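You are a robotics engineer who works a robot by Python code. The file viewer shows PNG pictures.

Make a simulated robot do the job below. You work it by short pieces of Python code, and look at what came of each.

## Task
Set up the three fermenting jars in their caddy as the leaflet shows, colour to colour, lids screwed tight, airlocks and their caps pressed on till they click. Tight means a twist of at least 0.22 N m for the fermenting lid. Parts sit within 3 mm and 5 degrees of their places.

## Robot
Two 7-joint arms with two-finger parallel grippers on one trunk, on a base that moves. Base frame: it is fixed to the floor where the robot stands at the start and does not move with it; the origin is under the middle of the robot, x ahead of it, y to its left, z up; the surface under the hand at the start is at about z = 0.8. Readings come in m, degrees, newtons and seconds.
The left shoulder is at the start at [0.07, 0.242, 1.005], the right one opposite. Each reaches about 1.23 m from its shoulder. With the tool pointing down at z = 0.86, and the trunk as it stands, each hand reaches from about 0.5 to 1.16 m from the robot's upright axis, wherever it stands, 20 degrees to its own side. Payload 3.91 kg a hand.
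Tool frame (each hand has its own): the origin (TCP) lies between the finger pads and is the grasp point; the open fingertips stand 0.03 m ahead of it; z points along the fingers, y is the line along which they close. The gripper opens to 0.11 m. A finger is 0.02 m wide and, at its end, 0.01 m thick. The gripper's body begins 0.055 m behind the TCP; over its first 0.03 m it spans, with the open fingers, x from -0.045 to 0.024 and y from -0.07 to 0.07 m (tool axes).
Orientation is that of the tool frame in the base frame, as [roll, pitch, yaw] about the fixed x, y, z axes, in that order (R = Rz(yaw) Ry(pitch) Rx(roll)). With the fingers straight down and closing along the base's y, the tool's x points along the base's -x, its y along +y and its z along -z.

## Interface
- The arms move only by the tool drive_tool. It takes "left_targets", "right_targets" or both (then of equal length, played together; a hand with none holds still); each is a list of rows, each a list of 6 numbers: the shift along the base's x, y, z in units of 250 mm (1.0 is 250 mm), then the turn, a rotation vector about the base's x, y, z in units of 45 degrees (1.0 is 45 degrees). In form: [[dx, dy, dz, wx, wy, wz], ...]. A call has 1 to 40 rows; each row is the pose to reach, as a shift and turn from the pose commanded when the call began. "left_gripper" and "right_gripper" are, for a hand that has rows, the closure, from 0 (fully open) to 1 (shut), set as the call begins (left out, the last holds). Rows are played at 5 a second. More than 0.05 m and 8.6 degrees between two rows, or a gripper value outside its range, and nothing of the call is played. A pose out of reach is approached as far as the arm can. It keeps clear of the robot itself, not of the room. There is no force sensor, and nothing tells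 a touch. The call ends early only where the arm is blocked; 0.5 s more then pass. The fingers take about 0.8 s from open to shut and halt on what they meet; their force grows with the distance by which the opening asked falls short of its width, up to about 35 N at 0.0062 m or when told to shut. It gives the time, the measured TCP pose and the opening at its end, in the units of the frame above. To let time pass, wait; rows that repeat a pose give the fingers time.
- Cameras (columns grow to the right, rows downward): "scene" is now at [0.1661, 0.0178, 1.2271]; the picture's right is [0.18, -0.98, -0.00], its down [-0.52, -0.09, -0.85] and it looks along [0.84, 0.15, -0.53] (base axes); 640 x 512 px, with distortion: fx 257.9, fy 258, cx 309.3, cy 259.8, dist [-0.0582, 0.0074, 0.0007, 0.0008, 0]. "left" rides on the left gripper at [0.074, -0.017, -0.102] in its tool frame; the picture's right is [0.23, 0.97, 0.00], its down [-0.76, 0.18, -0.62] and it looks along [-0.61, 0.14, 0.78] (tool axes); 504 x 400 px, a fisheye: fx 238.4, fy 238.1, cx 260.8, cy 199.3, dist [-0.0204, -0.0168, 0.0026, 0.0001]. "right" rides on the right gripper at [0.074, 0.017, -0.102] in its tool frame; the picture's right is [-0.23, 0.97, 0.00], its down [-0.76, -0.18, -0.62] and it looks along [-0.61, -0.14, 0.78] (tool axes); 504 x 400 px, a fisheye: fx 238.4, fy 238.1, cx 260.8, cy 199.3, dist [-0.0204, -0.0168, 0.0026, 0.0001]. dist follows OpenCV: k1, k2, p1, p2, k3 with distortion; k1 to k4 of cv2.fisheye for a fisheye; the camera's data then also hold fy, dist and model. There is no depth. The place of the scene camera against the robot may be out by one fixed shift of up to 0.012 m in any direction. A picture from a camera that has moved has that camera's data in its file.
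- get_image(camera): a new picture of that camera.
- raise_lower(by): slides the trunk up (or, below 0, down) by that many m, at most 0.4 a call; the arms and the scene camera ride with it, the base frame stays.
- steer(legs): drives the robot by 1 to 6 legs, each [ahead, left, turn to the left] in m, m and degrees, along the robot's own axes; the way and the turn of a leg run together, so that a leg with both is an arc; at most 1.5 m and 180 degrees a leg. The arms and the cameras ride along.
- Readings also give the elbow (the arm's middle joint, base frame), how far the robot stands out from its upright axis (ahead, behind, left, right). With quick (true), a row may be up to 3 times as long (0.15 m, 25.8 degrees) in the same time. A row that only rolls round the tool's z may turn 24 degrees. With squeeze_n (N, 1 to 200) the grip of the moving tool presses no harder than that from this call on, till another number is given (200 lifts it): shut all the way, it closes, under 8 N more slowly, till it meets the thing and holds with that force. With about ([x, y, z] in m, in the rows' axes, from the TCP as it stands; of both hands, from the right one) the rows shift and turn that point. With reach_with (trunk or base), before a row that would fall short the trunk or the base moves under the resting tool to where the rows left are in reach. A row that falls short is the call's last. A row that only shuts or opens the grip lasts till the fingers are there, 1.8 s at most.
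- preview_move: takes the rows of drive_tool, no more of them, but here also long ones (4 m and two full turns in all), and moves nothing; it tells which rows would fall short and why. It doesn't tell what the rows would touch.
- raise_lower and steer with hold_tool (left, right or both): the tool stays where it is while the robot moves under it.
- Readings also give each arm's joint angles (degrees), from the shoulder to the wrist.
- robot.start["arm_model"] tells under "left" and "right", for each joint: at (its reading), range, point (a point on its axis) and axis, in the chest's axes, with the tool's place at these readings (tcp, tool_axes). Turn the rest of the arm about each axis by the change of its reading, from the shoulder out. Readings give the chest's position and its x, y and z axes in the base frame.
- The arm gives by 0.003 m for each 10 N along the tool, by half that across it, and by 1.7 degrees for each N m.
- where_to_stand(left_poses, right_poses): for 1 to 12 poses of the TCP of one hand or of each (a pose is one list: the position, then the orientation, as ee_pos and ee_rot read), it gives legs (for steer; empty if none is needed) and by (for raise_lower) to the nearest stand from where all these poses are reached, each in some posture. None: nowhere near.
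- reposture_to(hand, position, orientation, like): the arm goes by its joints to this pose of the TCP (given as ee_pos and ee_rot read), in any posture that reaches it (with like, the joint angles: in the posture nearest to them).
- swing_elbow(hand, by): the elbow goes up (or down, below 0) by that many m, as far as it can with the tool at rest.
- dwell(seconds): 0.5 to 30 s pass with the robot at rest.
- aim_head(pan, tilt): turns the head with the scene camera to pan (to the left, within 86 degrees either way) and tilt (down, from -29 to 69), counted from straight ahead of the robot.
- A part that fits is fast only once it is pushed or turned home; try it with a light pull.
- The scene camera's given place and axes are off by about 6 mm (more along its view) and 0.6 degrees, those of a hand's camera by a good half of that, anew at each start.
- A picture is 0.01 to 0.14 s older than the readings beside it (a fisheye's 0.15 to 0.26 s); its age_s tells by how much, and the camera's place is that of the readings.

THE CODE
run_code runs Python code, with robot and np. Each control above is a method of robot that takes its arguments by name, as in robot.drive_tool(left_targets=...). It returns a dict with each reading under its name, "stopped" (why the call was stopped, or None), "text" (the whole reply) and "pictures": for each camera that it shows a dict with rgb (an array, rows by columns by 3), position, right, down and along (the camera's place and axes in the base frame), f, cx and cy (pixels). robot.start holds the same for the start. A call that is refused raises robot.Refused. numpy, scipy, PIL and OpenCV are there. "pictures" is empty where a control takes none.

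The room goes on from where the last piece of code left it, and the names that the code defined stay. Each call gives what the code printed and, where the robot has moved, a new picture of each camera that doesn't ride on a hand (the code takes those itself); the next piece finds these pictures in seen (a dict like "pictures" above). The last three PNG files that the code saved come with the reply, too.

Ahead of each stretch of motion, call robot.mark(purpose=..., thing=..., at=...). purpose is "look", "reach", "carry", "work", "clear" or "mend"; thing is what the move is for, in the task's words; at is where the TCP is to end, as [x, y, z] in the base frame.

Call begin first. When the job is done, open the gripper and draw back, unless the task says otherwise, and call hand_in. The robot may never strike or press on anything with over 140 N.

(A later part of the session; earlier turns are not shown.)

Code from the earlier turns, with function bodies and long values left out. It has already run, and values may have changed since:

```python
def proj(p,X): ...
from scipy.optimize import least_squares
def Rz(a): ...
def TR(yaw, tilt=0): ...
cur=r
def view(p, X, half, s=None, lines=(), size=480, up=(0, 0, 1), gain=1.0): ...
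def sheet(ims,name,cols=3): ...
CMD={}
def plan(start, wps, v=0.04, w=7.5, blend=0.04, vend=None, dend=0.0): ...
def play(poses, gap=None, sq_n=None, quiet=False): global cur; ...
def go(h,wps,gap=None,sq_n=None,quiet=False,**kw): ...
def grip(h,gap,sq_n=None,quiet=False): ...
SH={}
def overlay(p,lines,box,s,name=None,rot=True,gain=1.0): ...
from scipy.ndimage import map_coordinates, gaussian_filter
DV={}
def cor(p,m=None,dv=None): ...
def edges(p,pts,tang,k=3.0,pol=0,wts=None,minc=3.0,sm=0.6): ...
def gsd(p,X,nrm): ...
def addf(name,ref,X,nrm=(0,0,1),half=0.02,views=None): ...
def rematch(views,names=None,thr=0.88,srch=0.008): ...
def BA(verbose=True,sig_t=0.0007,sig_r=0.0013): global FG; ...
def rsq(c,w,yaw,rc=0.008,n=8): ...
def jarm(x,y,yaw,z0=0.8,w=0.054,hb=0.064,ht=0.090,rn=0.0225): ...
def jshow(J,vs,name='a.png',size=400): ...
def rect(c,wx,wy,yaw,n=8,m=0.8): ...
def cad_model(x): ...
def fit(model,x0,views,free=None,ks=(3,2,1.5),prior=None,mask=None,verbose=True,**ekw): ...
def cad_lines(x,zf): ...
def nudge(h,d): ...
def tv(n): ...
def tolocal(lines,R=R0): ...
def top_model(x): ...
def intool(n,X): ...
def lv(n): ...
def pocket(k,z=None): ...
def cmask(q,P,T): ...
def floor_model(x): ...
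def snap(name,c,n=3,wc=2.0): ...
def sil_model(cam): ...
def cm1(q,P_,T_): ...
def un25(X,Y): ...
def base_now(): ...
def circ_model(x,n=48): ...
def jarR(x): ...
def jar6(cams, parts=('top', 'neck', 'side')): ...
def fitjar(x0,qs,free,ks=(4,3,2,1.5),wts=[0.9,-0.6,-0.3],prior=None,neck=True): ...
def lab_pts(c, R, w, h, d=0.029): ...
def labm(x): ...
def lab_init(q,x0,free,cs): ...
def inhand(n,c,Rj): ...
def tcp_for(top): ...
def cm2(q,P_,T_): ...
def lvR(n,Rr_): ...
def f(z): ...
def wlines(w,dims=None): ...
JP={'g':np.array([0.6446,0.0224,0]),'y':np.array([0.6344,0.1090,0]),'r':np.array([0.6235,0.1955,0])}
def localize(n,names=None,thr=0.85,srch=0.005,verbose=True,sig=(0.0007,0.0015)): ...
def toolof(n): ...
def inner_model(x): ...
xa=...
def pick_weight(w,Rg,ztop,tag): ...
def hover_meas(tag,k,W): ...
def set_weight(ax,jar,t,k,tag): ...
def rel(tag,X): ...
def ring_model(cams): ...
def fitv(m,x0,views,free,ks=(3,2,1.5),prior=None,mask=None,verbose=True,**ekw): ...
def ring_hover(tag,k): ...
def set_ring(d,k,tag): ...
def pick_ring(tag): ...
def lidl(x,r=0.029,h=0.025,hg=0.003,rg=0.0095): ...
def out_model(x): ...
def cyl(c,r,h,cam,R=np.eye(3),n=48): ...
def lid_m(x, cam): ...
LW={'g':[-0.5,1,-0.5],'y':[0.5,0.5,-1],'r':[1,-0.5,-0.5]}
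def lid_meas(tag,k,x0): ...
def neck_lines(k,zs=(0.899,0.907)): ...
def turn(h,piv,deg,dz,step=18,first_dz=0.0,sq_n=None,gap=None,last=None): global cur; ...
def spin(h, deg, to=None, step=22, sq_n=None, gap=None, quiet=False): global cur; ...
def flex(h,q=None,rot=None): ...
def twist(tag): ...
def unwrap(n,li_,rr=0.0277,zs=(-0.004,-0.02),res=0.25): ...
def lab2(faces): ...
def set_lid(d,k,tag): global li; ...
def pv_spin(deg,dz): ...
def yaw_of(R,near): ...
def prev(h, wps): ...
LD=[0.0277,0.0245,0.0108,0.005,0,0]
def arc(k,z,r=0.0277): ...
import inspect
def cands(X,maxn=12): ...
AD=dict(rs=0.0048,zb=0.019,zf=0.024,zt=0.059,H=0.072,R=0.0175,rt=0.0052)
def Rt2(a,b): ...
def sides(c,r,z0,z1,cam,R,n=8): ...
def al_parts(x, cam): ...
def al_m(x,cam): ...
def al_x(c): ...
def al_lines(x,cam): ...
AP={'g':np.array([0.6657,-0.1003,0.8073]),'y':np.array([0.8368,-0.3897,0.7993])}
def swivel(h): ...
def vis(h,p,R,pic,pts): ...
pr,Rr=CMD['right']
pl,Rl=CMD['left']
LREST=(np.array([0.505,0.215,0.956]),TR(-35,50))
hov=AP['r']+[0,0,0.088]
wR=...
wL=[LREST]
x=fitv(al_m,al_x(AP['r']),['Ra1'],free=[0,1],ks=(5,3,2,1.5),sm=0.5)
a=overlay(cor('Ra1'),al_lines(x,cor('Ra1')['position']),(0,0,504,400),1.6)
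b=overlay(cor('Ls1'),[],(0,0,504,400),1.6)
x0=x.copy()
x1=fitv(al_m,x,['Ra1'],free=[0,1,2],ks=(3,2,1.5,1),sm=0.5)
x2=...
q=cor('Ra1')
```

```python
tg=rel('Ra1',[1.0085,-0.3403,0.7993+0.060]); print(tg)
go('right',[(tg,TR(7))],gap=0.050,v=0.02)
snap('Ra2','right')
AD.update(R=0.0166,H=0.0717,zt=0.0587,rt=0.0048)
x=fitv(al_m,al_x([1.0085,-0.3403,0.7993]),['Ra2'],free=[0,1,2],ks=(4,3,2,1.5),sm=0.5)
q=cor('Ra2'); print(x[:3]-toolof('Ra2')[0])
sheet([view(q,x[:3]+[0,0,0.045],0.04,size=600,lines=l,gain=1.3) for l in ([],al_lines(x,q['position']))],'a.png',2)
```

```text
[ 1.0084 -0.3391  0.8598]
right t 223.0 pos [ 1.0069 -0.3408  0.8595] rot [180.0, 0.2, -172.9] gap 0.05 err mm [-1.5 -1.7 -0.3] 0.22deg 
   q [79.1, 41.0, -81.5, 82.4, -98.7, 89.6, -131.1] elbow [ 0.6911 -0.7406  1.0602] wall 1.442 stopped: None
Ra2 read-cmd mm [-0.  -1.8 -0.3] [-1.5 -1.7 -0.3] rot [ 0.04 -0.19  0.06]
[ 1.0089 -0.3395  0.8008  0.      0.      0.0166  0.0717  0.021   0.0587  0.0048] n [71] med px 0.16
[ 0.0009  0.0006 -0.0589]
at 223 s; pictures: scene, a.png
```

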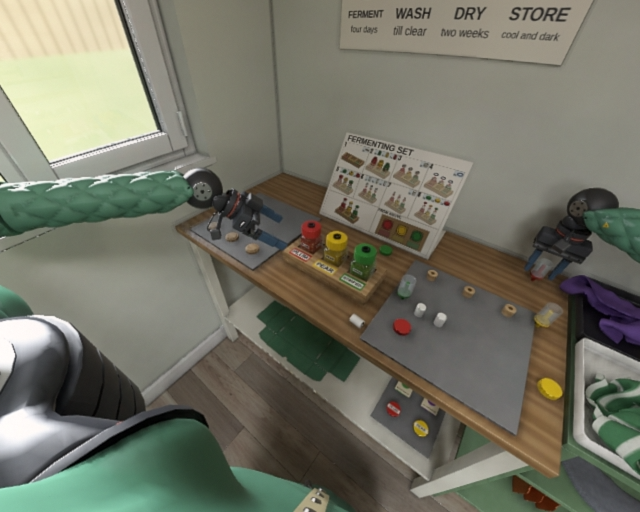

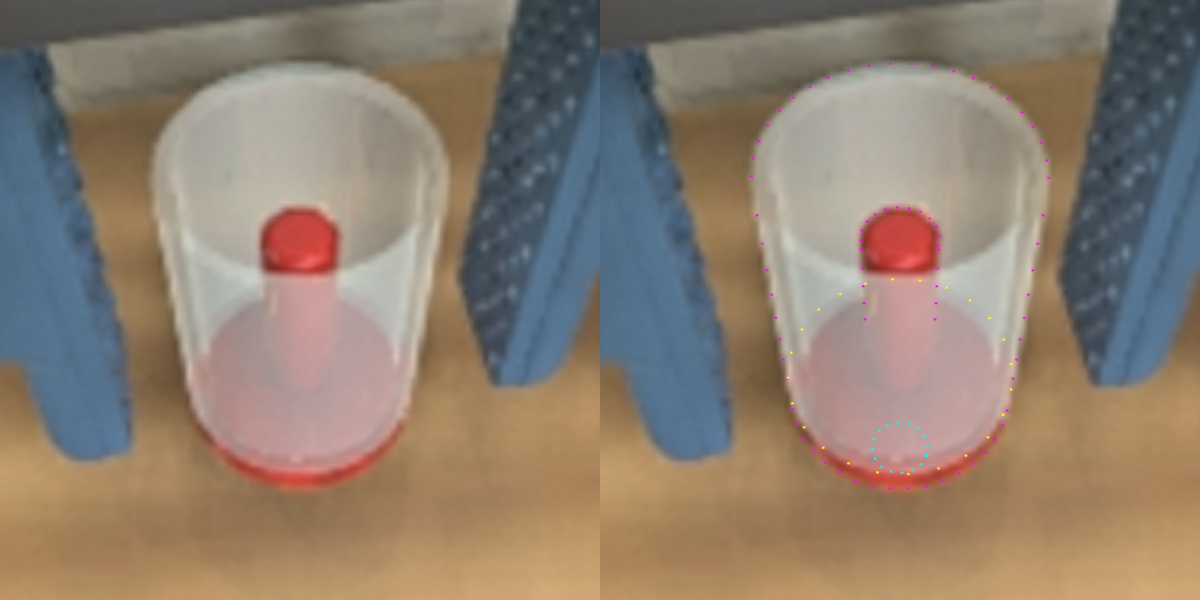

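```python
grip('right',0.0,sq_n=25)
snap('Ra3','right')
xa=fitv(al_m,x,['Ra3'],free=[0,1,2,3,4],ks=(3,2,1.5),sm=0.5,prior={3:(0,0.03),4:(0,0.03)})
q=cor('Ra3'); print(xa[:3]-toolof('Ra3')[0],np.degrees(xa[3:5]))
sheet([view(q,xa[:3]+[0,0,0.045],0.04,size=600,lines=l,gain=1.3) for l in ([],al_lines(xa,q['position']))],'a.png',2)
localize('Ls1',['cl','lab','lf','b1'],sig=(0.0015,0.002))
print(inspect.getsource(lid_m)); print(LD); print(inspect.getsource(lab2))
```

```text
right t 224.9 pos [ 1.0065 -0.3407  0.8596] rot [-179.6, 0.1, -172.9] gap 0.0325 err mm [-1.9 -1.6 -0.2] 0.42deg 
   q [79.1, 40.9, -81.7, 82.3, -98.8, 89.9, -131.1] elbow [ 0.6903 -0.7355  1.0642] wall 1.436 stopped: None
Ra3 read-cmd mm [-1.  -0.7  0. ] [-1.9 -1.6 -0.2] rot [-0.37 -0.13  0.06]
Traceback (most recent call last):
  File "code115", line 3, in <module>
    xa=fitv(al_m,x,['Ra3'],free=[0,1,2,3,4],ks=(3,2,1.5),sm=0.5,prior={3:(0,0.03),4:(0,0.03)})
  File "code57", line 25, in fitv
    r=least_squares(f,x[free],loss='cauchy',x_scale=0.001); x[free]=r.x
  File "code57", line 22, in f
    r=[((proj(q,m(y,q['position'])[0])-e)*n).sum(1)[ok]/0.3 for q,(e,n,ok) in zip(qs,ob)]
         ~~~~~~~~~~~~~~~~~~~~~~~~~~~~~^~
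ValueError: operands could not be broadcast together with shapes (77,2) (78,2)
at 225 s; pictures: scene
```

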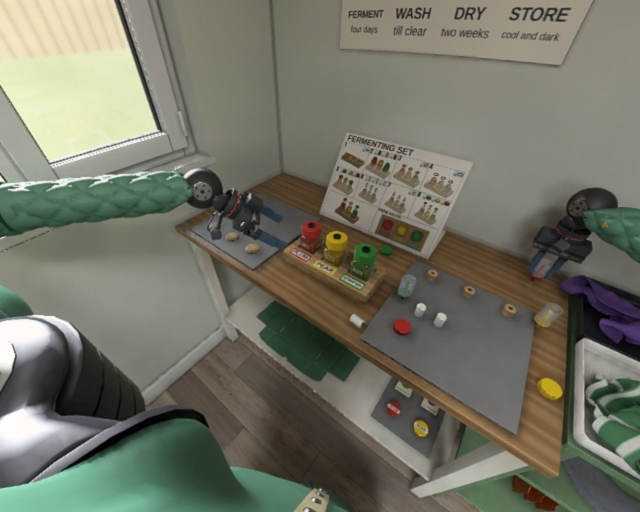

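```python
def arc(c,r,z,cam,R,a0,a1,n):
    # arc of a circle, angles in degrees from the side that faces the camera (0 near, 180 far), counter-clockwise
    cl=R.T@(cam-np.array(c)); t=np.arctan2(cl[1],cl[0])+np.radians(np.linspace(a0,a1,n))
    P=np.stack([r*np.cos(t),r*np.sin(t),z+0*t],1); T=np.stack([-np.sin(t),np.cos(t),0*t],1)
    return np.array(c)+P@R.T,T@R.T
def al_parts(x,cam):
    R=Rt2(x[3],x[4]); c=np.array(x[:3])
    return (arc(c,x[5],x[6],cam,R,85,275,24),arc(c,x[5],x[7],cam,R,-65,65,14),sides(c,x[5],AD['zf']+0.003,x[6]-0.004,cam,R),
            arc(c,x[9],x[8],cam,R,85,275,11),sides(c,x[9],x[8]-0.018,x[8]-0.002,cam,R,n=5))
x=fitv(al_m,x,['Ra2'],free=[0,1,2,3,4],ks=(2,1.5),sm=0.5,prior={3:(0,0.03),4:(0,0.03)}); print(x[:3]-toolof('Ra2')[0],np.degrees(x[3:5]))
x[3:5]=0
xa=fitv(al_m,x,['Ra3'],free=[0,1,2,3,4],ks=(3,2,1.5),sm=0.5,prior={3:(0,0.03),4:(0,0.03)})
q=cor('Ra3'); print(xa[:3]-toolof('Ra3')[0],np.degrees(xa[3:5]))
sheet([view(q,xa[:3]+[0,0,0.045],0.04,size=600,lines=l,gain=1.3) for l in ([],al_lines(xa,q['position']))],'a.png',2)
localize('Ls1',['cl','lab','lf','b1'],sig=(0.0015,0.002))
print(LD)
```

```text
[ 1.0094 -0.3395  0.8011 -0.0014 -0.0151  0.0166  0.0717  0.021   0.0587  0.0048] n [68] med px 0.12
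[ 0.0013  0.0005 -0.0585] [-0.0792 -0.867 ]
[ 1.0129 -0.3404  0.8033 -0.0187 -0.0816  0.0166  0.0717  0.021   0.0587  0.0048] n [71] med px 0.20
[ 0.0052 -0.0007 -0.0564] [-1.0731 -4.677 ]
Ls1 ['lf00', 'lf10', 'lf21', 'lf22', 'lf31', 'lf32', 'lf41', 'lf42', 'lf43', 'lab2', 'lab3', 'lab10', 'lab20', 'lab21', 'clr0', 'clr1', 'clr2', 'clr3', 'cly0', 'cly1', 'cly2', 'cly3', 'clg3'] dv [-0.4  1.7 -2. ] [-0.15 -0.01  0.05] rms px 0.14
[0.0277, 0.0245, 0.0108, 0.005, 0, 0]
at 225 s; pictures: a.png
```

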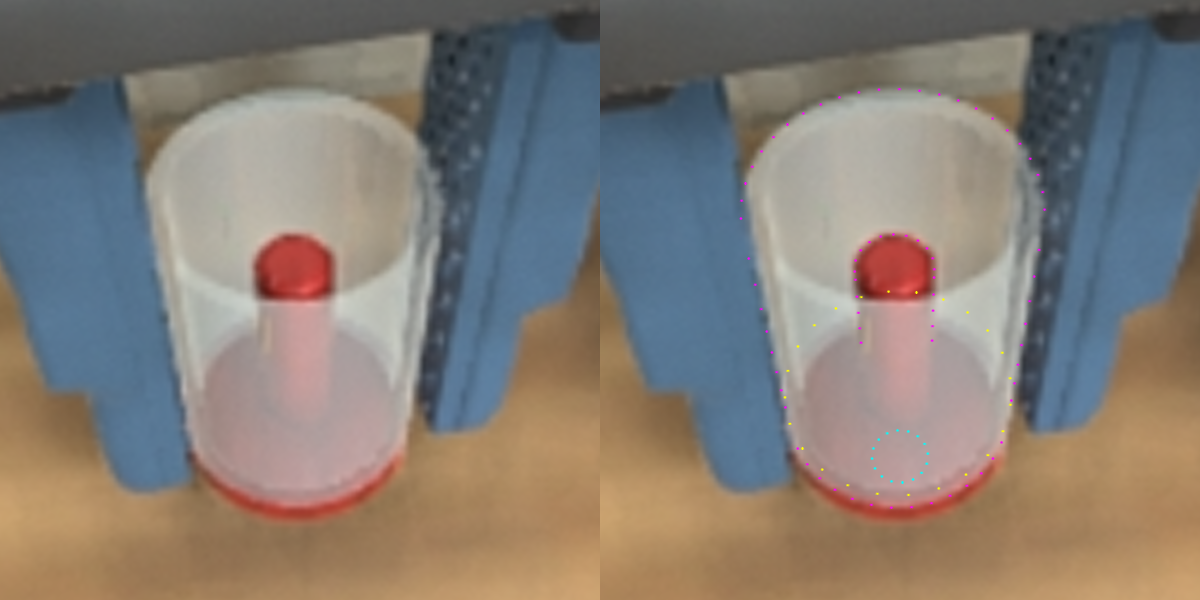

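```python
print(LW)
def fitp(pm,x0,views,free,eks,ks=(3,2,1.5),prior=None,mask=None,verbose=True,xs=None):
    # pm(x,cam)-> list of parts (P,T); eks: per part edge settings (None: leave out)
    x=np.array(x0,float); qs=[cor(v) if isinstance(v,str) else v for v in views]
    for k in ks:
        ob=[]
        for q in qs:
            o=[]
            for (P,T),ek in zip(pm(x,q['position']),eks):
                if ek is None: o.append(None); continue
                e,n,ok,mg=edges(q,P,T,k=k,**ek)
                if mask is not None: ok&=mask(q,P,T)
                o.append((e,n,ok))
            ob.append(o)
        def f(z):
            y=x.copy(); y[free]=z; r=[]
            for q,o in zip(qs,ob):
                for (P,T),b in zip(pm(y,q['position']),o):
                    if b is not None: r.append(((proj(q,P)-b[0])*b[1]).sum(1)[b[2]]/0.3)
            if prior: r.append([(y[i]-a)/s for i,(a,s) in prior.items()])
            return np.concatenate(r)
        r=least_squares(f,x[free],loss='cauchy',x_scale=0.001); x[free]=r.x
    if verbose: print(np.round(x,4),'n',[[int(b[2].sum()) for b in o if b is not None] for o in ob],'med px %.2f'%(np.median(np.abs(r.fun))*0.3))
    return x
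def al_ek(k): 
    c=dict(wts=LW[k],pol=1,sm=0.5,minc=2); g=dict(sm=0.5)
    return [g,c,g,c,dict(c,pol=-1)]
def al_ek(k): 
    c=dict(wts=LW[k],pol=1,sm=0.5,minc=2); g=dict(sm=0.5)
    return [g,c,g,c,dict(c,pol=0)]
for n in ('Ra1','Ra2','Ra3'):
    x0=al_x([1.0088,-0.3400,0.8])
    xa=fitp(al_parts,x0,[n],[0,1,2,3,4],al_ek('r'),prior={3:(0,0.03),4:(0,0.03)}); print(n,xa[:3]-toolof(n)[0],np.degrees(xa[3:5]))
a=overlay(SH['Ra2'],[],(200,140,340,280),5); b=overlay(cor('Ra3'),al_lines(xa,cor('Ra3')['position'])[:1],(200,140,340,280),5)
sheet([a,b],'a.png',2)
```

```text
{'g': [-0.5, 1, -0.5], 'y': [0.5, 0.5, -1], 'r': [1, -0.5, -0.5]}
[ 1.0083 -0.3404  0.7988 -0.0009  0.002   0.0166  0.0717  0.021   0.0587  0.0048] n [[24, 13, 16, 11, 10]] med px 0.18
Ra1 [ 0.0004  0.0032 -0.0881] [-0.0536  0.1128]
[ 1.0088 -0.3396  0.8011 -0.0026 -0.007   0.0166  0.0717  0.021   0.0587  0.0048] n [[24, 13, 16, 11, 10]] med px 0.18
Ra2 [ 0.0008  0.0004 -0.0585] [-0.1466 -0.3983]
[ 1.0088 -0.3402  0.8021 -0.0115  0.0092  0.0166  0.0717  0.021   0.0587  0.0048] n [[24, 13, 16, 11, 10]] med px 0.22
Ra3 [ 0.0012 -0.0005 -0.0577] [-0.6613  0.5262]
at 225 s; pictures: a.png
```

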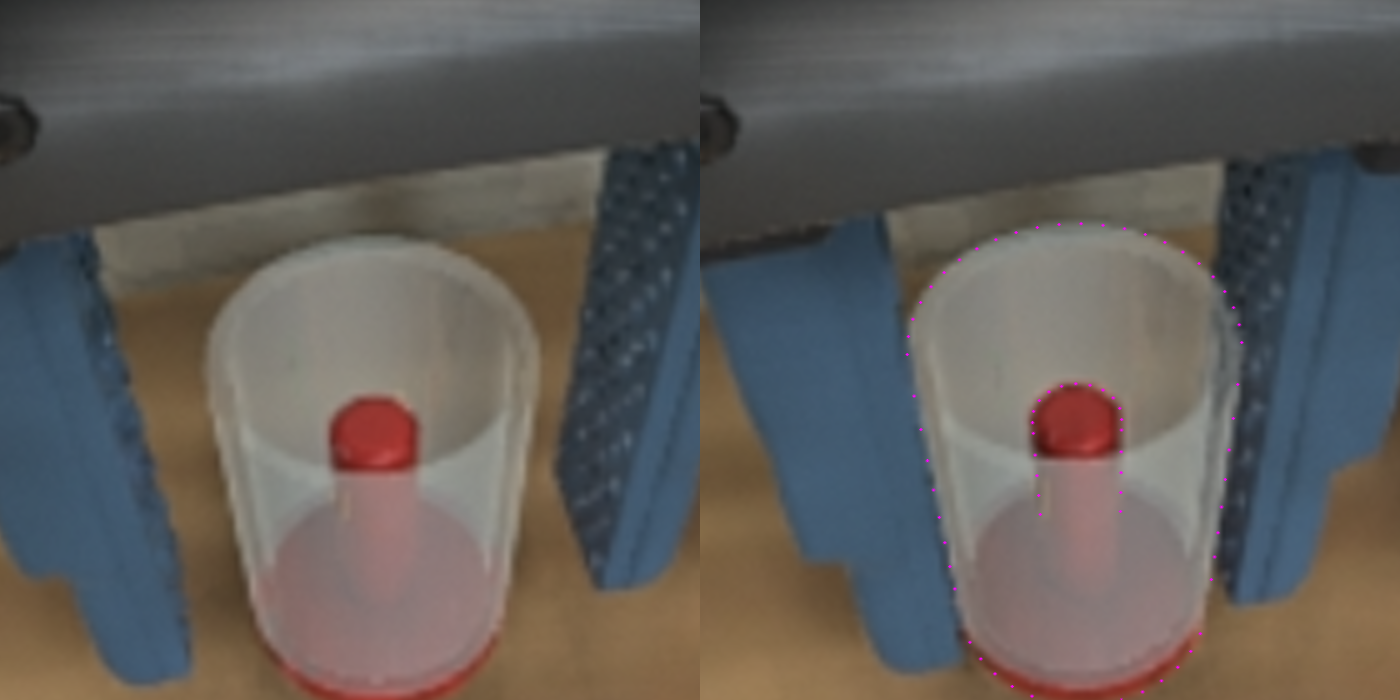

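```python
def lid_parts(x,cam):
    c=np.array(x[:3]); R=np.eye(3)
    return (arc(c,x[3],0,cam,R,95,145,6),arc(c,x[3],0,cam,R,215,265,6),sides(c,x[3],-0.02,-0.004,cam,R,6),arc(c,x[3],-x[4],cam,R,-70,70,14),
            sides(c,x[5],0.001,x[6]-0.001,cam,R,3),arc(c,x[5],0,cam,R,-70,70,10),arc(c,x[5],x[6],cam,R,110,250,10))
def lid_ek(k):
    c=dict(wts=LW[k],pol=1,sm=0.5,minc=2); return [c,c,dict(c,pol=0),c,dict(sm=0.4),dict(c,pol=-1,sm=0.4),dict(sm=0.4)]
GP={}
ims=[]
for k in 'ryg':
    x0=np.r_[JP[k][:2],0.9097,LD[:4]]
    x=fitp(lid_parts,x0,['Ls1'],[0,1,2],lid_ek(k),prior={0:(x0[0],0.001),1:(x0[1],0.001)}); GP[k]=x
    q=cor('Ls1'); ims.append(view(q,x[:3]-[0,0,0.02],0.05,size=500,lines=[p[0] for p in lid_parts(x,q['position'])],gain=1.2))
    r=fit(lab2([0]),[*JP[k][:2],6,0.8585],['Ls1'],free=[0,1,2,3],ks=(3,2,1.5,1),wts=[0,0,1],minc=3,sm=0.4,prior={0:(x[0],.0005),1:(x[1],.0005)})
sheet(ims,'a.png',3)
```

```text
[0.6212 0.1966 0.9111 0.0277 0.0245 0.0108 0.005 ] n [[6, 6, 12, 14, 6, 10, 9]] med px 0.27
[0.6159 0.1991 7.5705 0.861 ] n [44] med px 0.09
[0.6326 0.1111 0.9112 0.0277 0.0245 0.0108 0.005 ] n [[6, 6, 12, 14, 6, 10, 9]] med px 0.29
[0.6324 0.1087 1.6996 0.8588] n [42] med px 0.15
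[0.647  0.0214 0.9104 0.0277 0.0245 0.0108 0.005 ] n [[5, 6, 10, 14, 6, 10, 10]] med px 0.23
[0.6459 0.0214 5.5041 0.8572] n [43] med px 0.11
at 225 s; pictures: a.png
```

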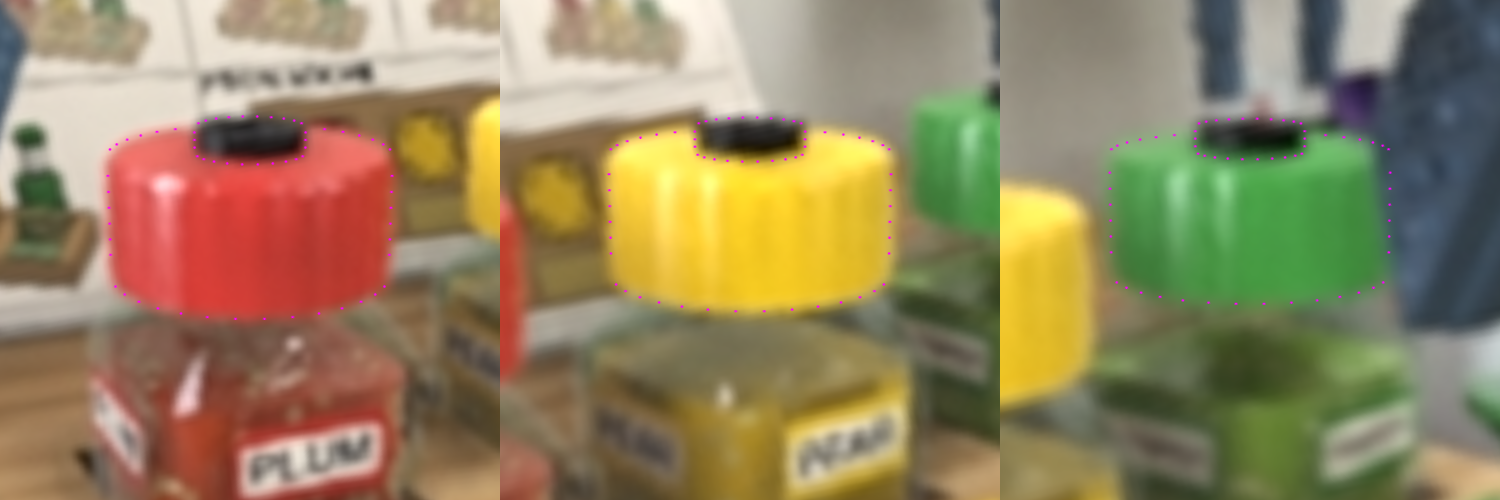

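```python
ims=[]
for k in 'ryg':
    x=GP[k]
    for faces in ([0],[-90],[0,-90]):
        r=fit(lab2(faces),[x[0],x[1],6,0.859],['Ls1'],free=[2,3],ks=(3,2,1.5,1),wts=[0,0,1],minc=3,sm=0.4)
    q=cor('Ls1'); ims.append(view(q,x[:3]-[0,0,0.05],0.05,size=600,lines=[lab2([0,-90])(r)[0],(lab2([0,-90])([x[0],x[1],6.9,r[3]])[0],(0,255,255))],gain=1.3))
sheet(ims,'a.png',3)
```

```text
[0.6212 0.1966 6.2721 0.8581] n [44] med px 0.20
[0.6212 0.1966 8.4237 0.8583] n [43] med px 0.27
[0.6212 0.1966 6.9319 0.8582] n [88] med px 0.32
[0.6326 0.1111 5.5114 0.8577] n [34] med px 0.14
[0.6326 0.1111 8.115  0.8594] n [34] med px 0.31
[0.6326 0.1111 5.4328 0.8577] n [57] med px 0.16
[0.647  0.0214 7.1182 0.8565] n [43] med px 0.20
[0.647  0.0214 6.9067 0.8566] n [39] med px 0.18
[0.647  0.0214 7.0099 0.8565] n [82] med px 0.20
at 225 s; pictures: a.png
```

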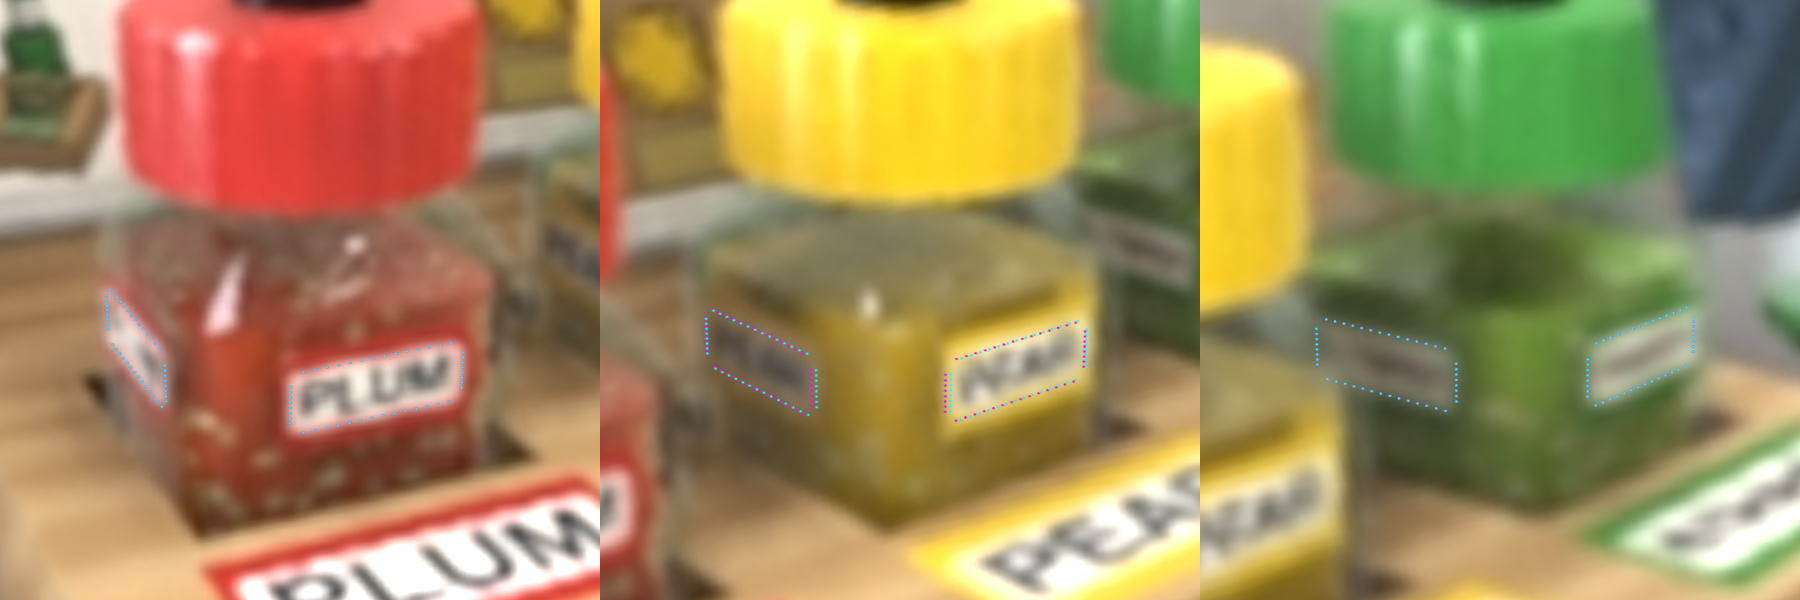

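```python
p0,Rr=CMD['right']; yaw=55
off=Rz(yaw-7)@np.array([0.0017,-0.0004,-0.059])
tg=np.array([0.6220,0.1962,0.9155+0.006])-off; print(tg)
w=[(p0+[0,0,0.07],Rr),([0.77,-0.06,1.005],TR(35)),(np.r_[tg[:2],1.008],TR(yaw)),(tg,TR(yaw))]
if prev('right',w):
    robot.mark(purpose='carry',thing='red airlock',at=[float(v) for v in tg])
    go('right',w,v=0.045,blend=[0.045,0.1,0.022])
    snap('Ra4','right'); snap('Ls2','left'); localize('Ls2',['cl','lab','lf','b1'],sig=(0.0015,0.002))
    a=overlay(cor('Ra4'),[],(150,100,390,340),3); b=view(cor('Ls2'),[0.622,0.196,0.93],0.05,size=720,gain=1.2)
    sheet([a,b],'a.png',2)
```

```text
[0.6206 0.1952 0.9805]
every row is in reach
right t 230.0 pos [0.6204 0.1961 0.9813] rot [179.8, 0.0, -125.3] gap 0.0325 err mm [-0.2  0.9  0.8] 0.36deg 
   q [87.9, -5.7, -83.2, 81.9, -93.5, 96.2, -132.3] elbow [ 0.6809 -0.3073  1.1258] wall 1.010 stopped: None
Ra4 read-cmd mm [0.6 1.1 0.7] [-0.2  0.9  0.8] rot [ 0.08  0.14 -0.28]
Ls2 read-cmd mm [ 1.2  0.4 -1.2] [ 0.5  0.9 -1. ] rot [-0.29  0.17  0.1 ]
Ls2 ['lf00', 'lf10', 'lf41', 'lf42', 'lf43', 'lab2', 'lab3', 'lab10', 'lab20', 'lab21', 'clr0', 'clr1', 'clr2', 'clr3', 'cly0', 'cly1', 'cly2', 'cly3', 'clg3'] dv [-0.1  2.1 -2.4] [-0.27 -0.01  0.  ] rms px 0.18
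at 230 s; pictures: scene, a.png
```

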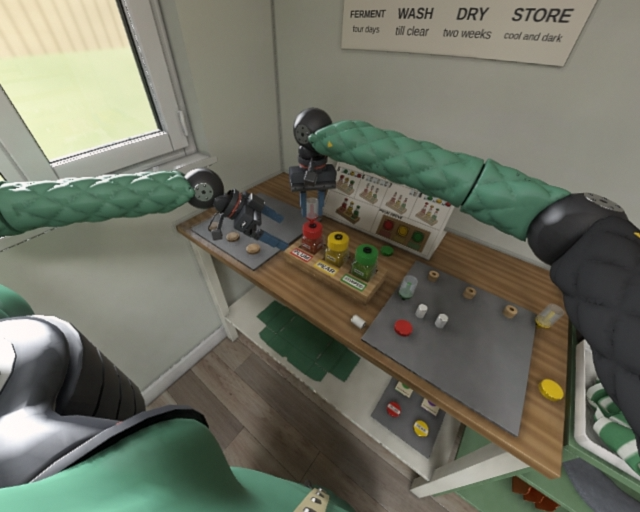

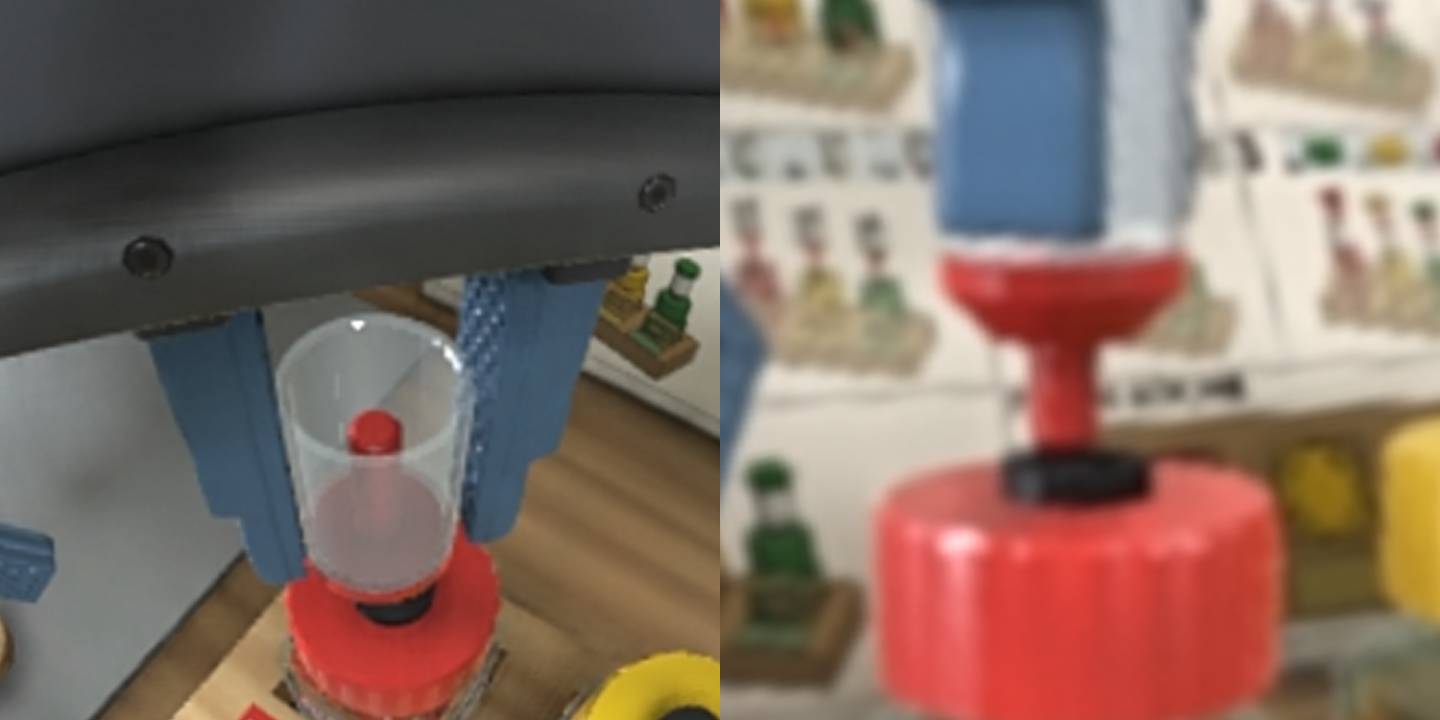

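```python
def stem_parts(x,cam):
    R=Rt2(x[3],x[4]); c=np.array(x[:3])
    return (sides(c,x[5],0.003,0.012,cam,R,7),sides(c,0.0166,0.0225,0.026,cam,R,3),arc(c,x[5],0,cam,R,-50,50,6),arc(c,0.0166,x[6],cam,R,-60,60,12))
def stem_ek(k):
    c=dict(wts=LW[k],pol=1,sm=0.45,minc=2); return [dict(c,pol=0),dict(c,pol=0),c,dict(c,pol=-1)]
def lat(q,X):
    d=np.array(X[:3])-q['position']; n=np.array([-d[1],d[0],0]); return n/np.linalg.norm(n)
def al_align(k,rt,lt,ztip=None,name='a.png'):
    qr,ql=cor(rt),cor(lt); T,Rt=toolof(rt); g0=GP[k].copy()
    # right camera
    ek=lid_ek(k); ekr=[None,None,ek[2],ek[3],None,ek[5],None]
    def lp(x,cam):
        c=np.array(x[:3]); p=list(lid_parts(x,cam)); p[0]=arc(c,x[3],-0.001,cam,np.eye(3),85,125,8); p[1]=arc(c,x[3],-0.001,cam,np.eye(3),235,275,8); p[5]=arc(c,x[5],0.0005,cam,np.eye(3),-55,55,10); return p
    ekr[0]=ekr[1]=ek[0]
    gr=fitp(lp,g0,[qr],[0,1],ekr,ks=(5,3,2,1.5),verbose=False)
    ar=fitp(al_parts,al_x(T+Rt@TIP),[qr],[0,1,3,4],al_ek(k),prior={3:(0,0.01),4:(0,0.01)},verbose=False)
    # left camera
    gl=fitp(lid_parts,g0,[ql],[0,1,2],lid_ek(k)[:6]+[None],prior={0:(g0[0],0.001),1:(g0[1],0.001)},verbose=False)
    s0=np.r_[gl[:2]+ar[:2]-gr[:2],ar[2] if ztip is None else ztip,0,0,0.0045,0.027]
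    sl=fitp(stem_parts,s0,[ql],[0,1,2,5],stem_ek(k)[:2]+[None,stem_ek(k)[3]],prior={0:(s0[0],0.001),1:(s0[1],0.001)},ks=(4,3,2,1.5),verbose=False)
    nr,nl=lat(qr,gr),lat(ql,gl); dr=(ar[:3]-gr[:3])@nr; dl=(sl[:3]-gl[:3])@nl
    d=np.linalg.solve(np.array([nr[:2],nl[:2]]),[dr,dl])
    print('right cam offset',np.round((ar[:2]-gr[:2])*1000,1),'tilt',np.round(np.degrees(ar[3:5]),1),'lid',np.round(gr[:3],4),'tip z',round(ar[2],4))
    print('left: lateral %.1f mm'%(dl*1000),'tip above grommet %.1f mm'%((sl[2]-gl[2]-gl[6])*1000),'stem r %.4f'%sl[5],'lid',np.round(gl[:3],4))
    print('both: tip - hole',np.round(d*1000,1))
    a=view(qr,ar[:3]+[0,0,0.02],0.045,size=720,lines=[p[0] for p in al_parts(ar,qr['position'])]+[(p[0],(0,255,255)) for p,e in zip(lp(gr,qr['position']),ekr) if e])
    b=view(ql,gl[:3]+[0,0,0.012],0.04,size=720,gain=1.2,lines=[p[0] for p in stem_parts(sl,ql['position'])]+[(p[0],(0,255,255)) for p in lid_parts(gl,ql['position'])])
    sheet([a,b],name,2)
    return d,sl[2]-gl[2]-gl[6]
TIP=np.array([0,0,0.0600])
d,hz=al_align('r','Ra4','Ls2')
```

```text
right cam offset [-2.7  2.7] tilt [-0.   0.1] lid [0.6249 0.1947 0.9111] tip z 0.9209
left: lateral 1.9 mm tip above grommet 1.8 mm stem r 0.0045 lid [0.6196 0.1972 0.9116]
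both: tip - hole [-2.6  2.8]
at 230 s; pictures: a.png
```

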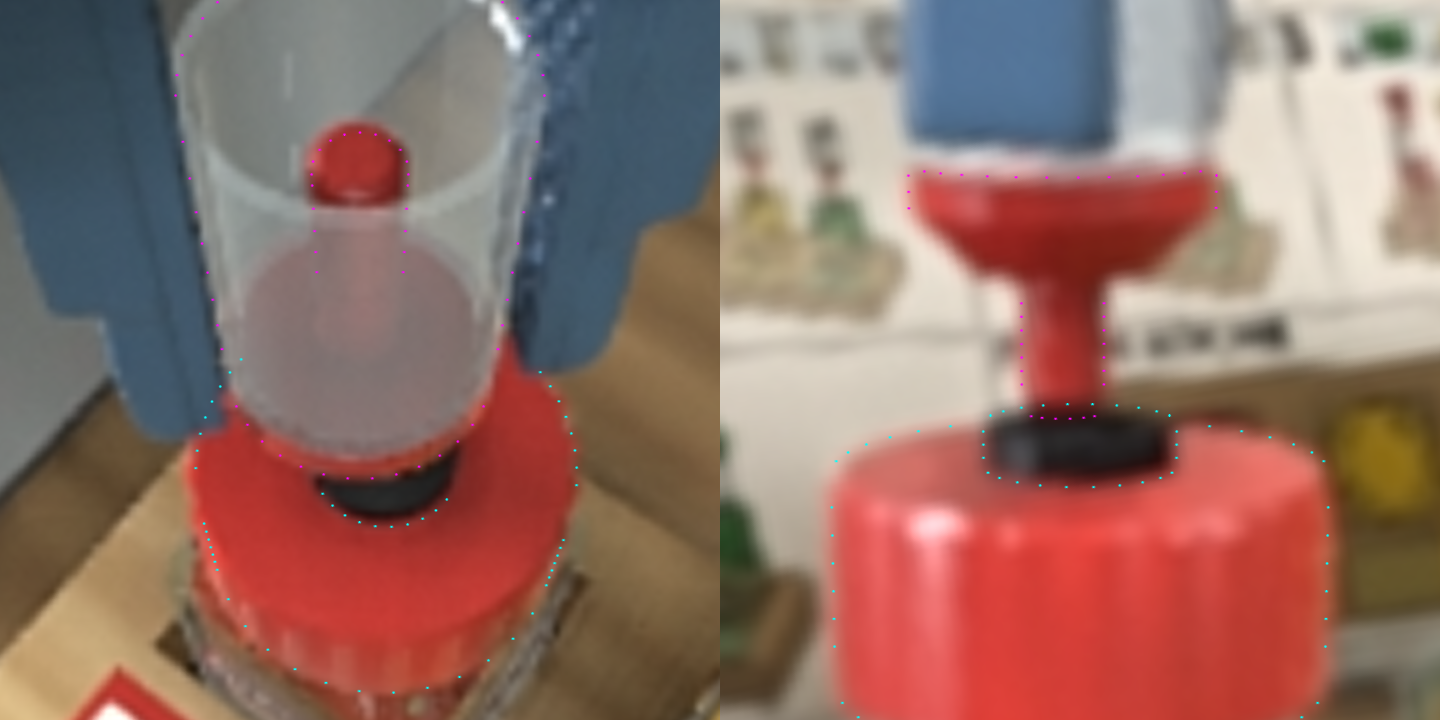

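```python
p,Rr=CMD['right']
go('right',[(p+np.r_[-d,-0.0005],Rr)],v=0.002,vend=0.002)
snap('Ra5','right'); snap('Ls3','left'); DV['Ls3']=DV['Ls2']
d,hz=al_align('r','Ra5','Ls3')
```

```text
right t 230.7 pos [0.6235 0.1931 0.9794] rot [179.8, 0.0, -125.3] gap 0.0325 err mm [ 0.3  0.7 -0.6] 0.36deg 
   q [87.8, -5.4, -83.3, 82.1, -93.5, 96.1, -132.5] elbow [ 0.6863 -0.3096  1.1228] wall 1.013 stopped: None
Ra5 read-cmd mm [ 1.6  0.2 -1.4] [ 0.3  0.7 -0.6] rot [ 0.06  0.14 -0.27]
Ls3 read-cmd mm [ 1.2  0.3 -1.2] [ 0.6  0.7 -1. ] rot [-0.28  0.17  0.1 ]
right cam offset [1.1 0.7] tilt [ 0.2 -0.1] lid [0.6241 0.1937 0.9111] tip z 0.9195
left: lateral 0.7 mm tip above grommet 1.5 mm stem r 0.0048 lid [0.6182 0.1976 0.9121]
both: tip - hole [0.9 0.5]
at 231 s; pictures: scene, a.png
```

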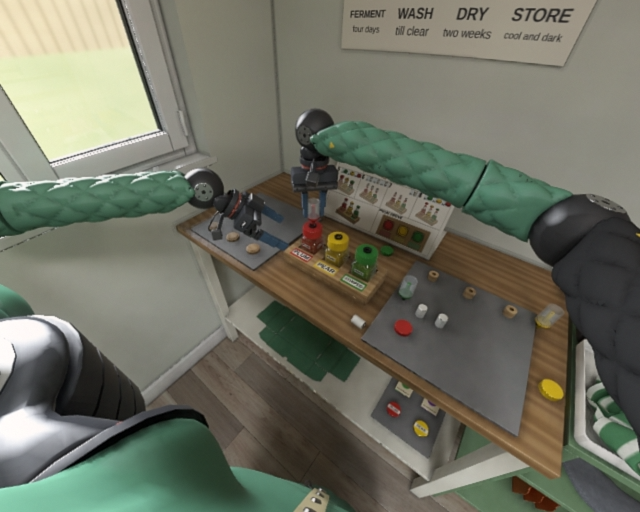

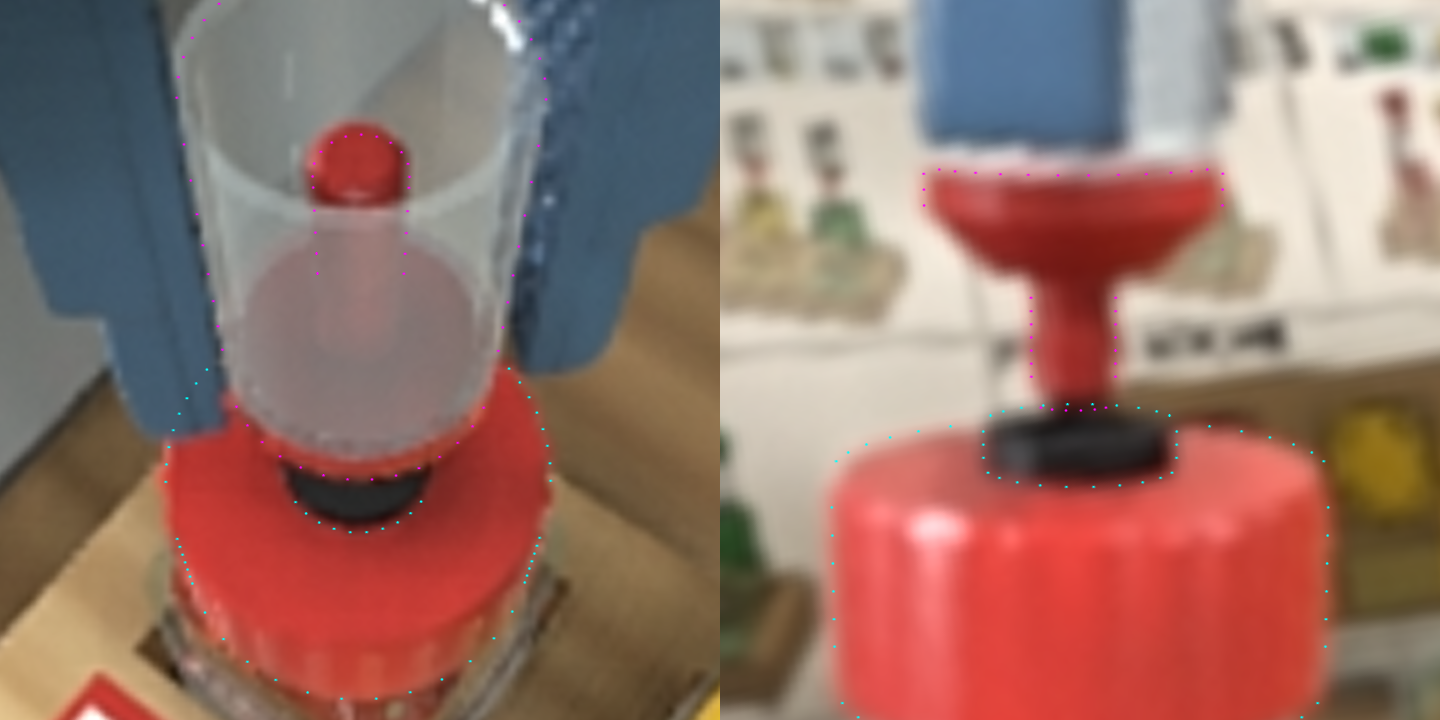

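```python
p,Rr=CMD['right']
robot.mark(purpose='work',thing='red airlock',at=[float(v) for v in p+[0,0,-0.017]])
go('right',[(p+[-0.0007,-0.0004,-0.001],Rr),(p+[-0.0007,-0.0004,-0.008],Rr)],v=0.003,vend=0.003,blend=0.0005)
snap('Ra6','right'); snap('Ls4','left'); DV['Ls4']=DV['Ls2']
def pair(k,rt,lt,name='a.png',dz=0.012,half=0.04):
    a=overlay(cor(rt),[],(170,130,370,330),3.6); b=view(cor(lt),GP[k][:3]+[0,0,dz],half,size=720,gain=1.2)
    sheet([a,b],name,2)
pair('r','Ra6','Ls4')
```

```text
right t 231.9 pos [0.6229 0.1923 0.972 ] rot [179.8, 0.0, -125.3] gap 0.0325 err mm [0.4 0.3 0. ] 0.36deg 
   q [87.3, -5.2, -83.7, 82.4, -93.9, 95.7, -132.4] elbow [ 0.6859 -0.3092  1.1173] wall 1.013 stopped: None
Ra6 read-cmd mm [ 0.7  0.1 -1. ] [0.4 0.3 0. ] rot [ 0.12  0.13 -0.28]
Ls4 read-cmd mm [ 1.3  0.5 -1.4] [ 0.7  1.  -1.2] rot [-0.29  0.18  0.1 ]
at 232 s; pictures: scene, a.png
```

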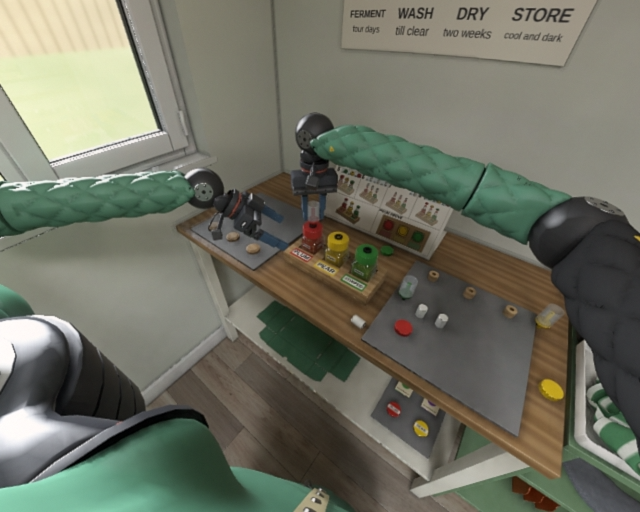

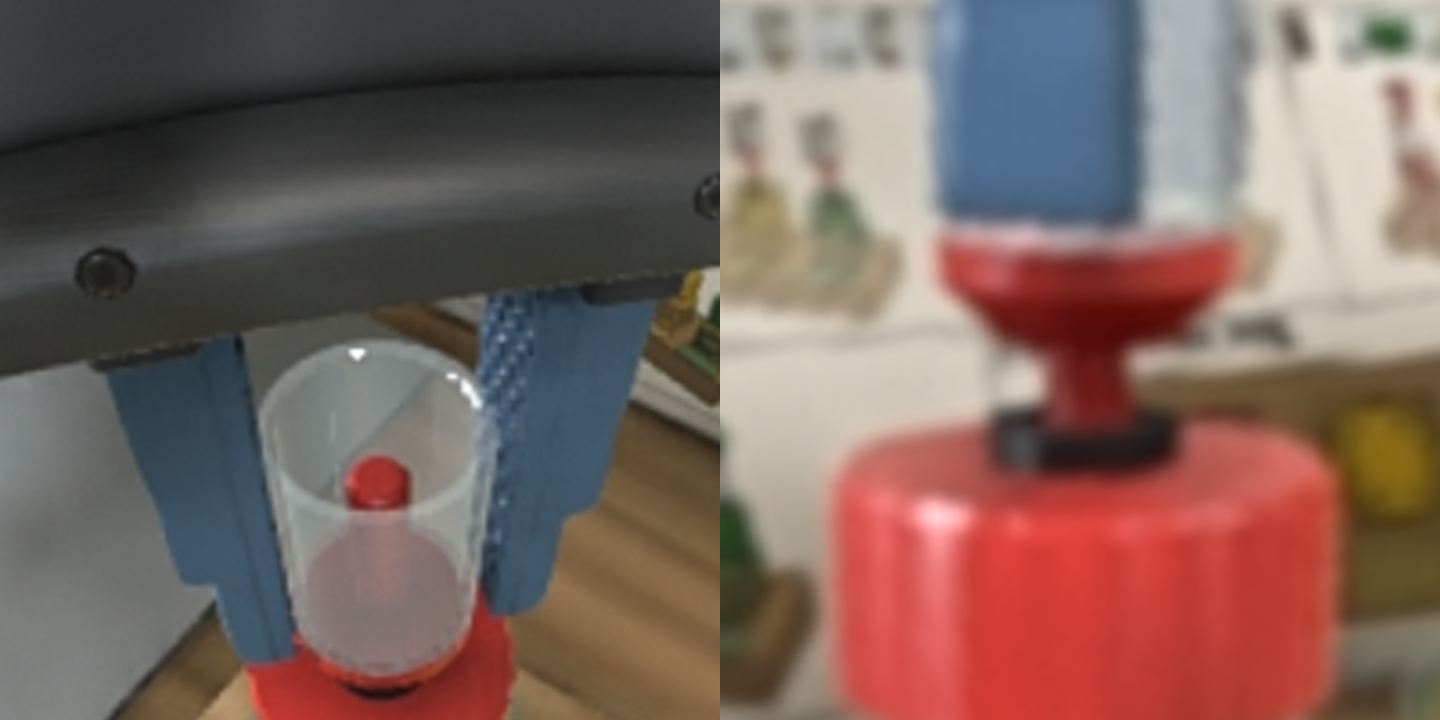

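```python
def tipz(k,lt):
    # height of the base's top edge over the lid's top, in the left camera
    ql=cor(lt); g0=GP[k]
    gl=fitp(lid_parts,g0,[ql],[2],lid_ek(k)[:4]+[None]*3,verbose=False)
    X=g0[:3]; dv=X-ql['position']; dv[2]=0; dv/=np.linalg.norm(dv); n=lat(ql,X); zs=np.arange(0.003,0.045,0.0001)
    prof=0
    for s in np.linspace(-0.006,0.006,7):
        P=X-dv*np.sqrt(0.0166**2-s*s)+n*s+zs[:,None]*[0,0,1]; uv=proj(ql,P)
        prof=prof+sum(w*map_coordinates(ql['rgb'][...,c],[uv[:,1],uv[:,0]],order=3) for c,w in enumerate(LW[k]))
    g=gaussian_filter(prof,5,order=1); z=zs[np.argmin(g)]+g0[2]
    print(lt,'lid top %.4f base top %.4f  diff %.1f mm'%(gl[2],z,(z-gl[2])*1000)); return gl[2],z
tipz('r','Ls3'); tipz('r','Ls4')
p,Rr=CMD['right']
go('right',[(p+[0,0,-0.0125],Rr)],v=0.003,vend=0.002)
snap('Ra7','right'); snap('Ls5','left'); DV['Ls5']=DV['Ls2']; tipz('r','Ls5')
pair('r','Ra7','Ls5')
```

```text
Ls3 lid top 0.9108 base top 0.9457  diff 34.9 mm
Ls4 lid top 0.9115 base top 0.9373  diff 25.9 mm
right t 233.2 pos [0.6227 0.1923 0.9622] rot [179.8, 0.3, -125.2] gap 0.0325 err mm [0.2 0.3 2.7] 0.41deg 
   q [86.8, -5.1, -84.1, 82.6, -94.4, 95.0, -132.4] elbow [ 0.6881 -0.3118  1.118 ] wall 1.015 stopped: None
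Ra7 read-cmd mm [ 0.9 -0.5  3.2] [0.2 0.3 2.7] rot [ 0.37 -0.02 -0.21]
Ls5 read-cmd mm [ 0.9  0.5 -1.1] [ 0.2  1.  -1. ] rot [-0.26  0.15  0.14]
Ls5 lid top 0.9110 base top 0.9291  diff 18.1 mm
at 233 s; pictures: scene, a.png
```

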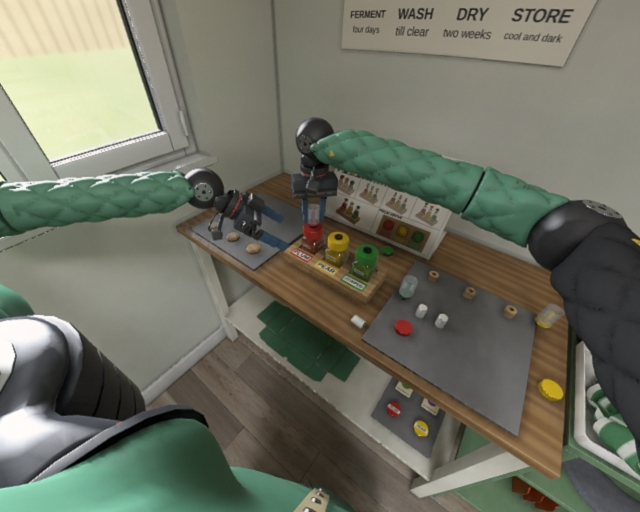

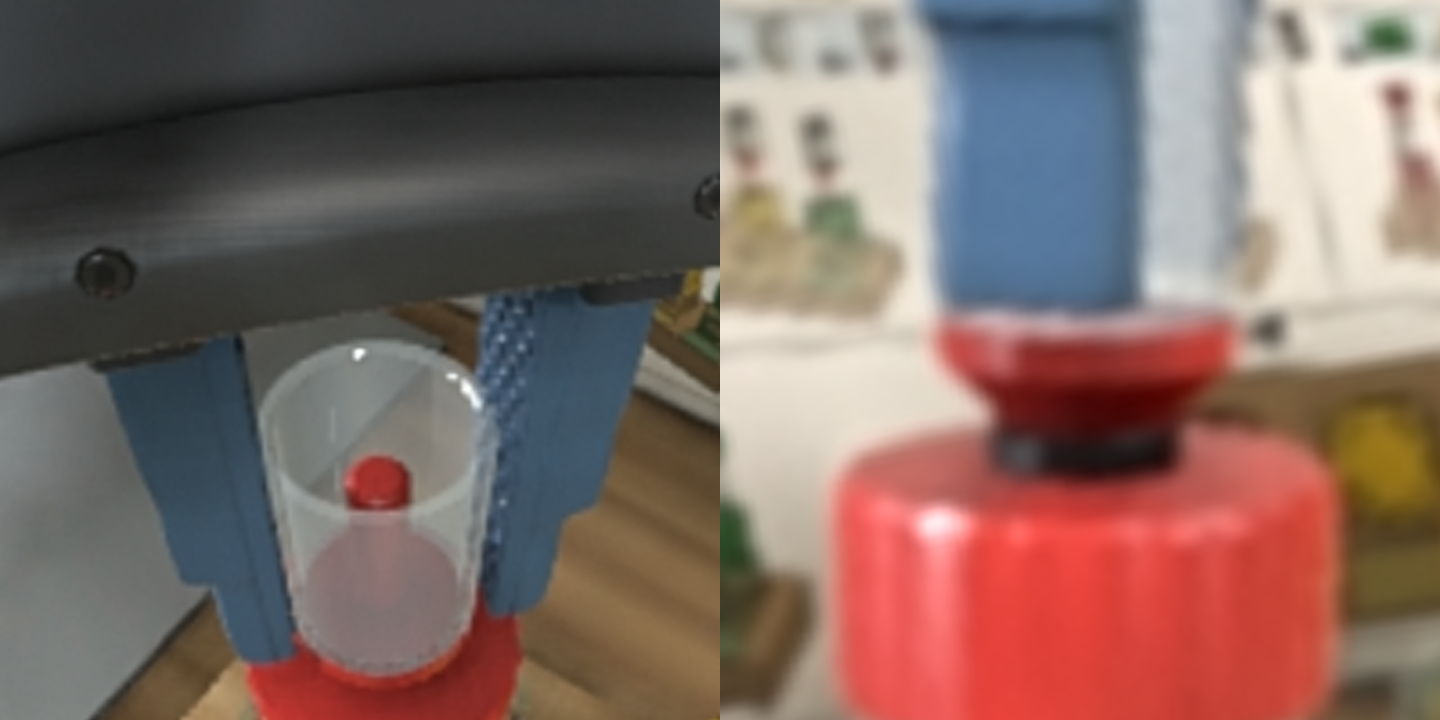

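```python
p,Rr=CMD['right']
go('right',[(p+[0,0,-0.004],Rr)],v=0.002,vend=0.002)
snap('Ra8','right'); snap('Ls6','left'); DV['Ls6']=DV['Ls2']; tipz('r','Ls6')
pair('r','Ra8','Ls6')
```

```text
right t 234.0 pos [0.6228 0.1924 0.9621] rot [179.8, 0.3, -125.1] gap 0.0325 err mm [0.3 0.4 6.6] 0.37deg 
   q [86.8, -5.2, -84.2, 82.3, -94.4, 94.9, -132.6] elbow [ 0.6879 -0.3123  1.114 ] wall 1.016 stopped: None
Ra8 read-cmd mm [ 0.9 -0.3  7.1] [0.3 0.4 6.6] rot [ 0.36 -0.   -0.14]
Ls6 read-cmd mm [-0.1  0.4  0.7] [-0.2  0.7 -0.8] rot [-0.28  0.06  0.19]
Ls6 lid top 0.9113 base top 0.9288  diff 17.5 mm
at 234 s; pictures: scene, a.png
```

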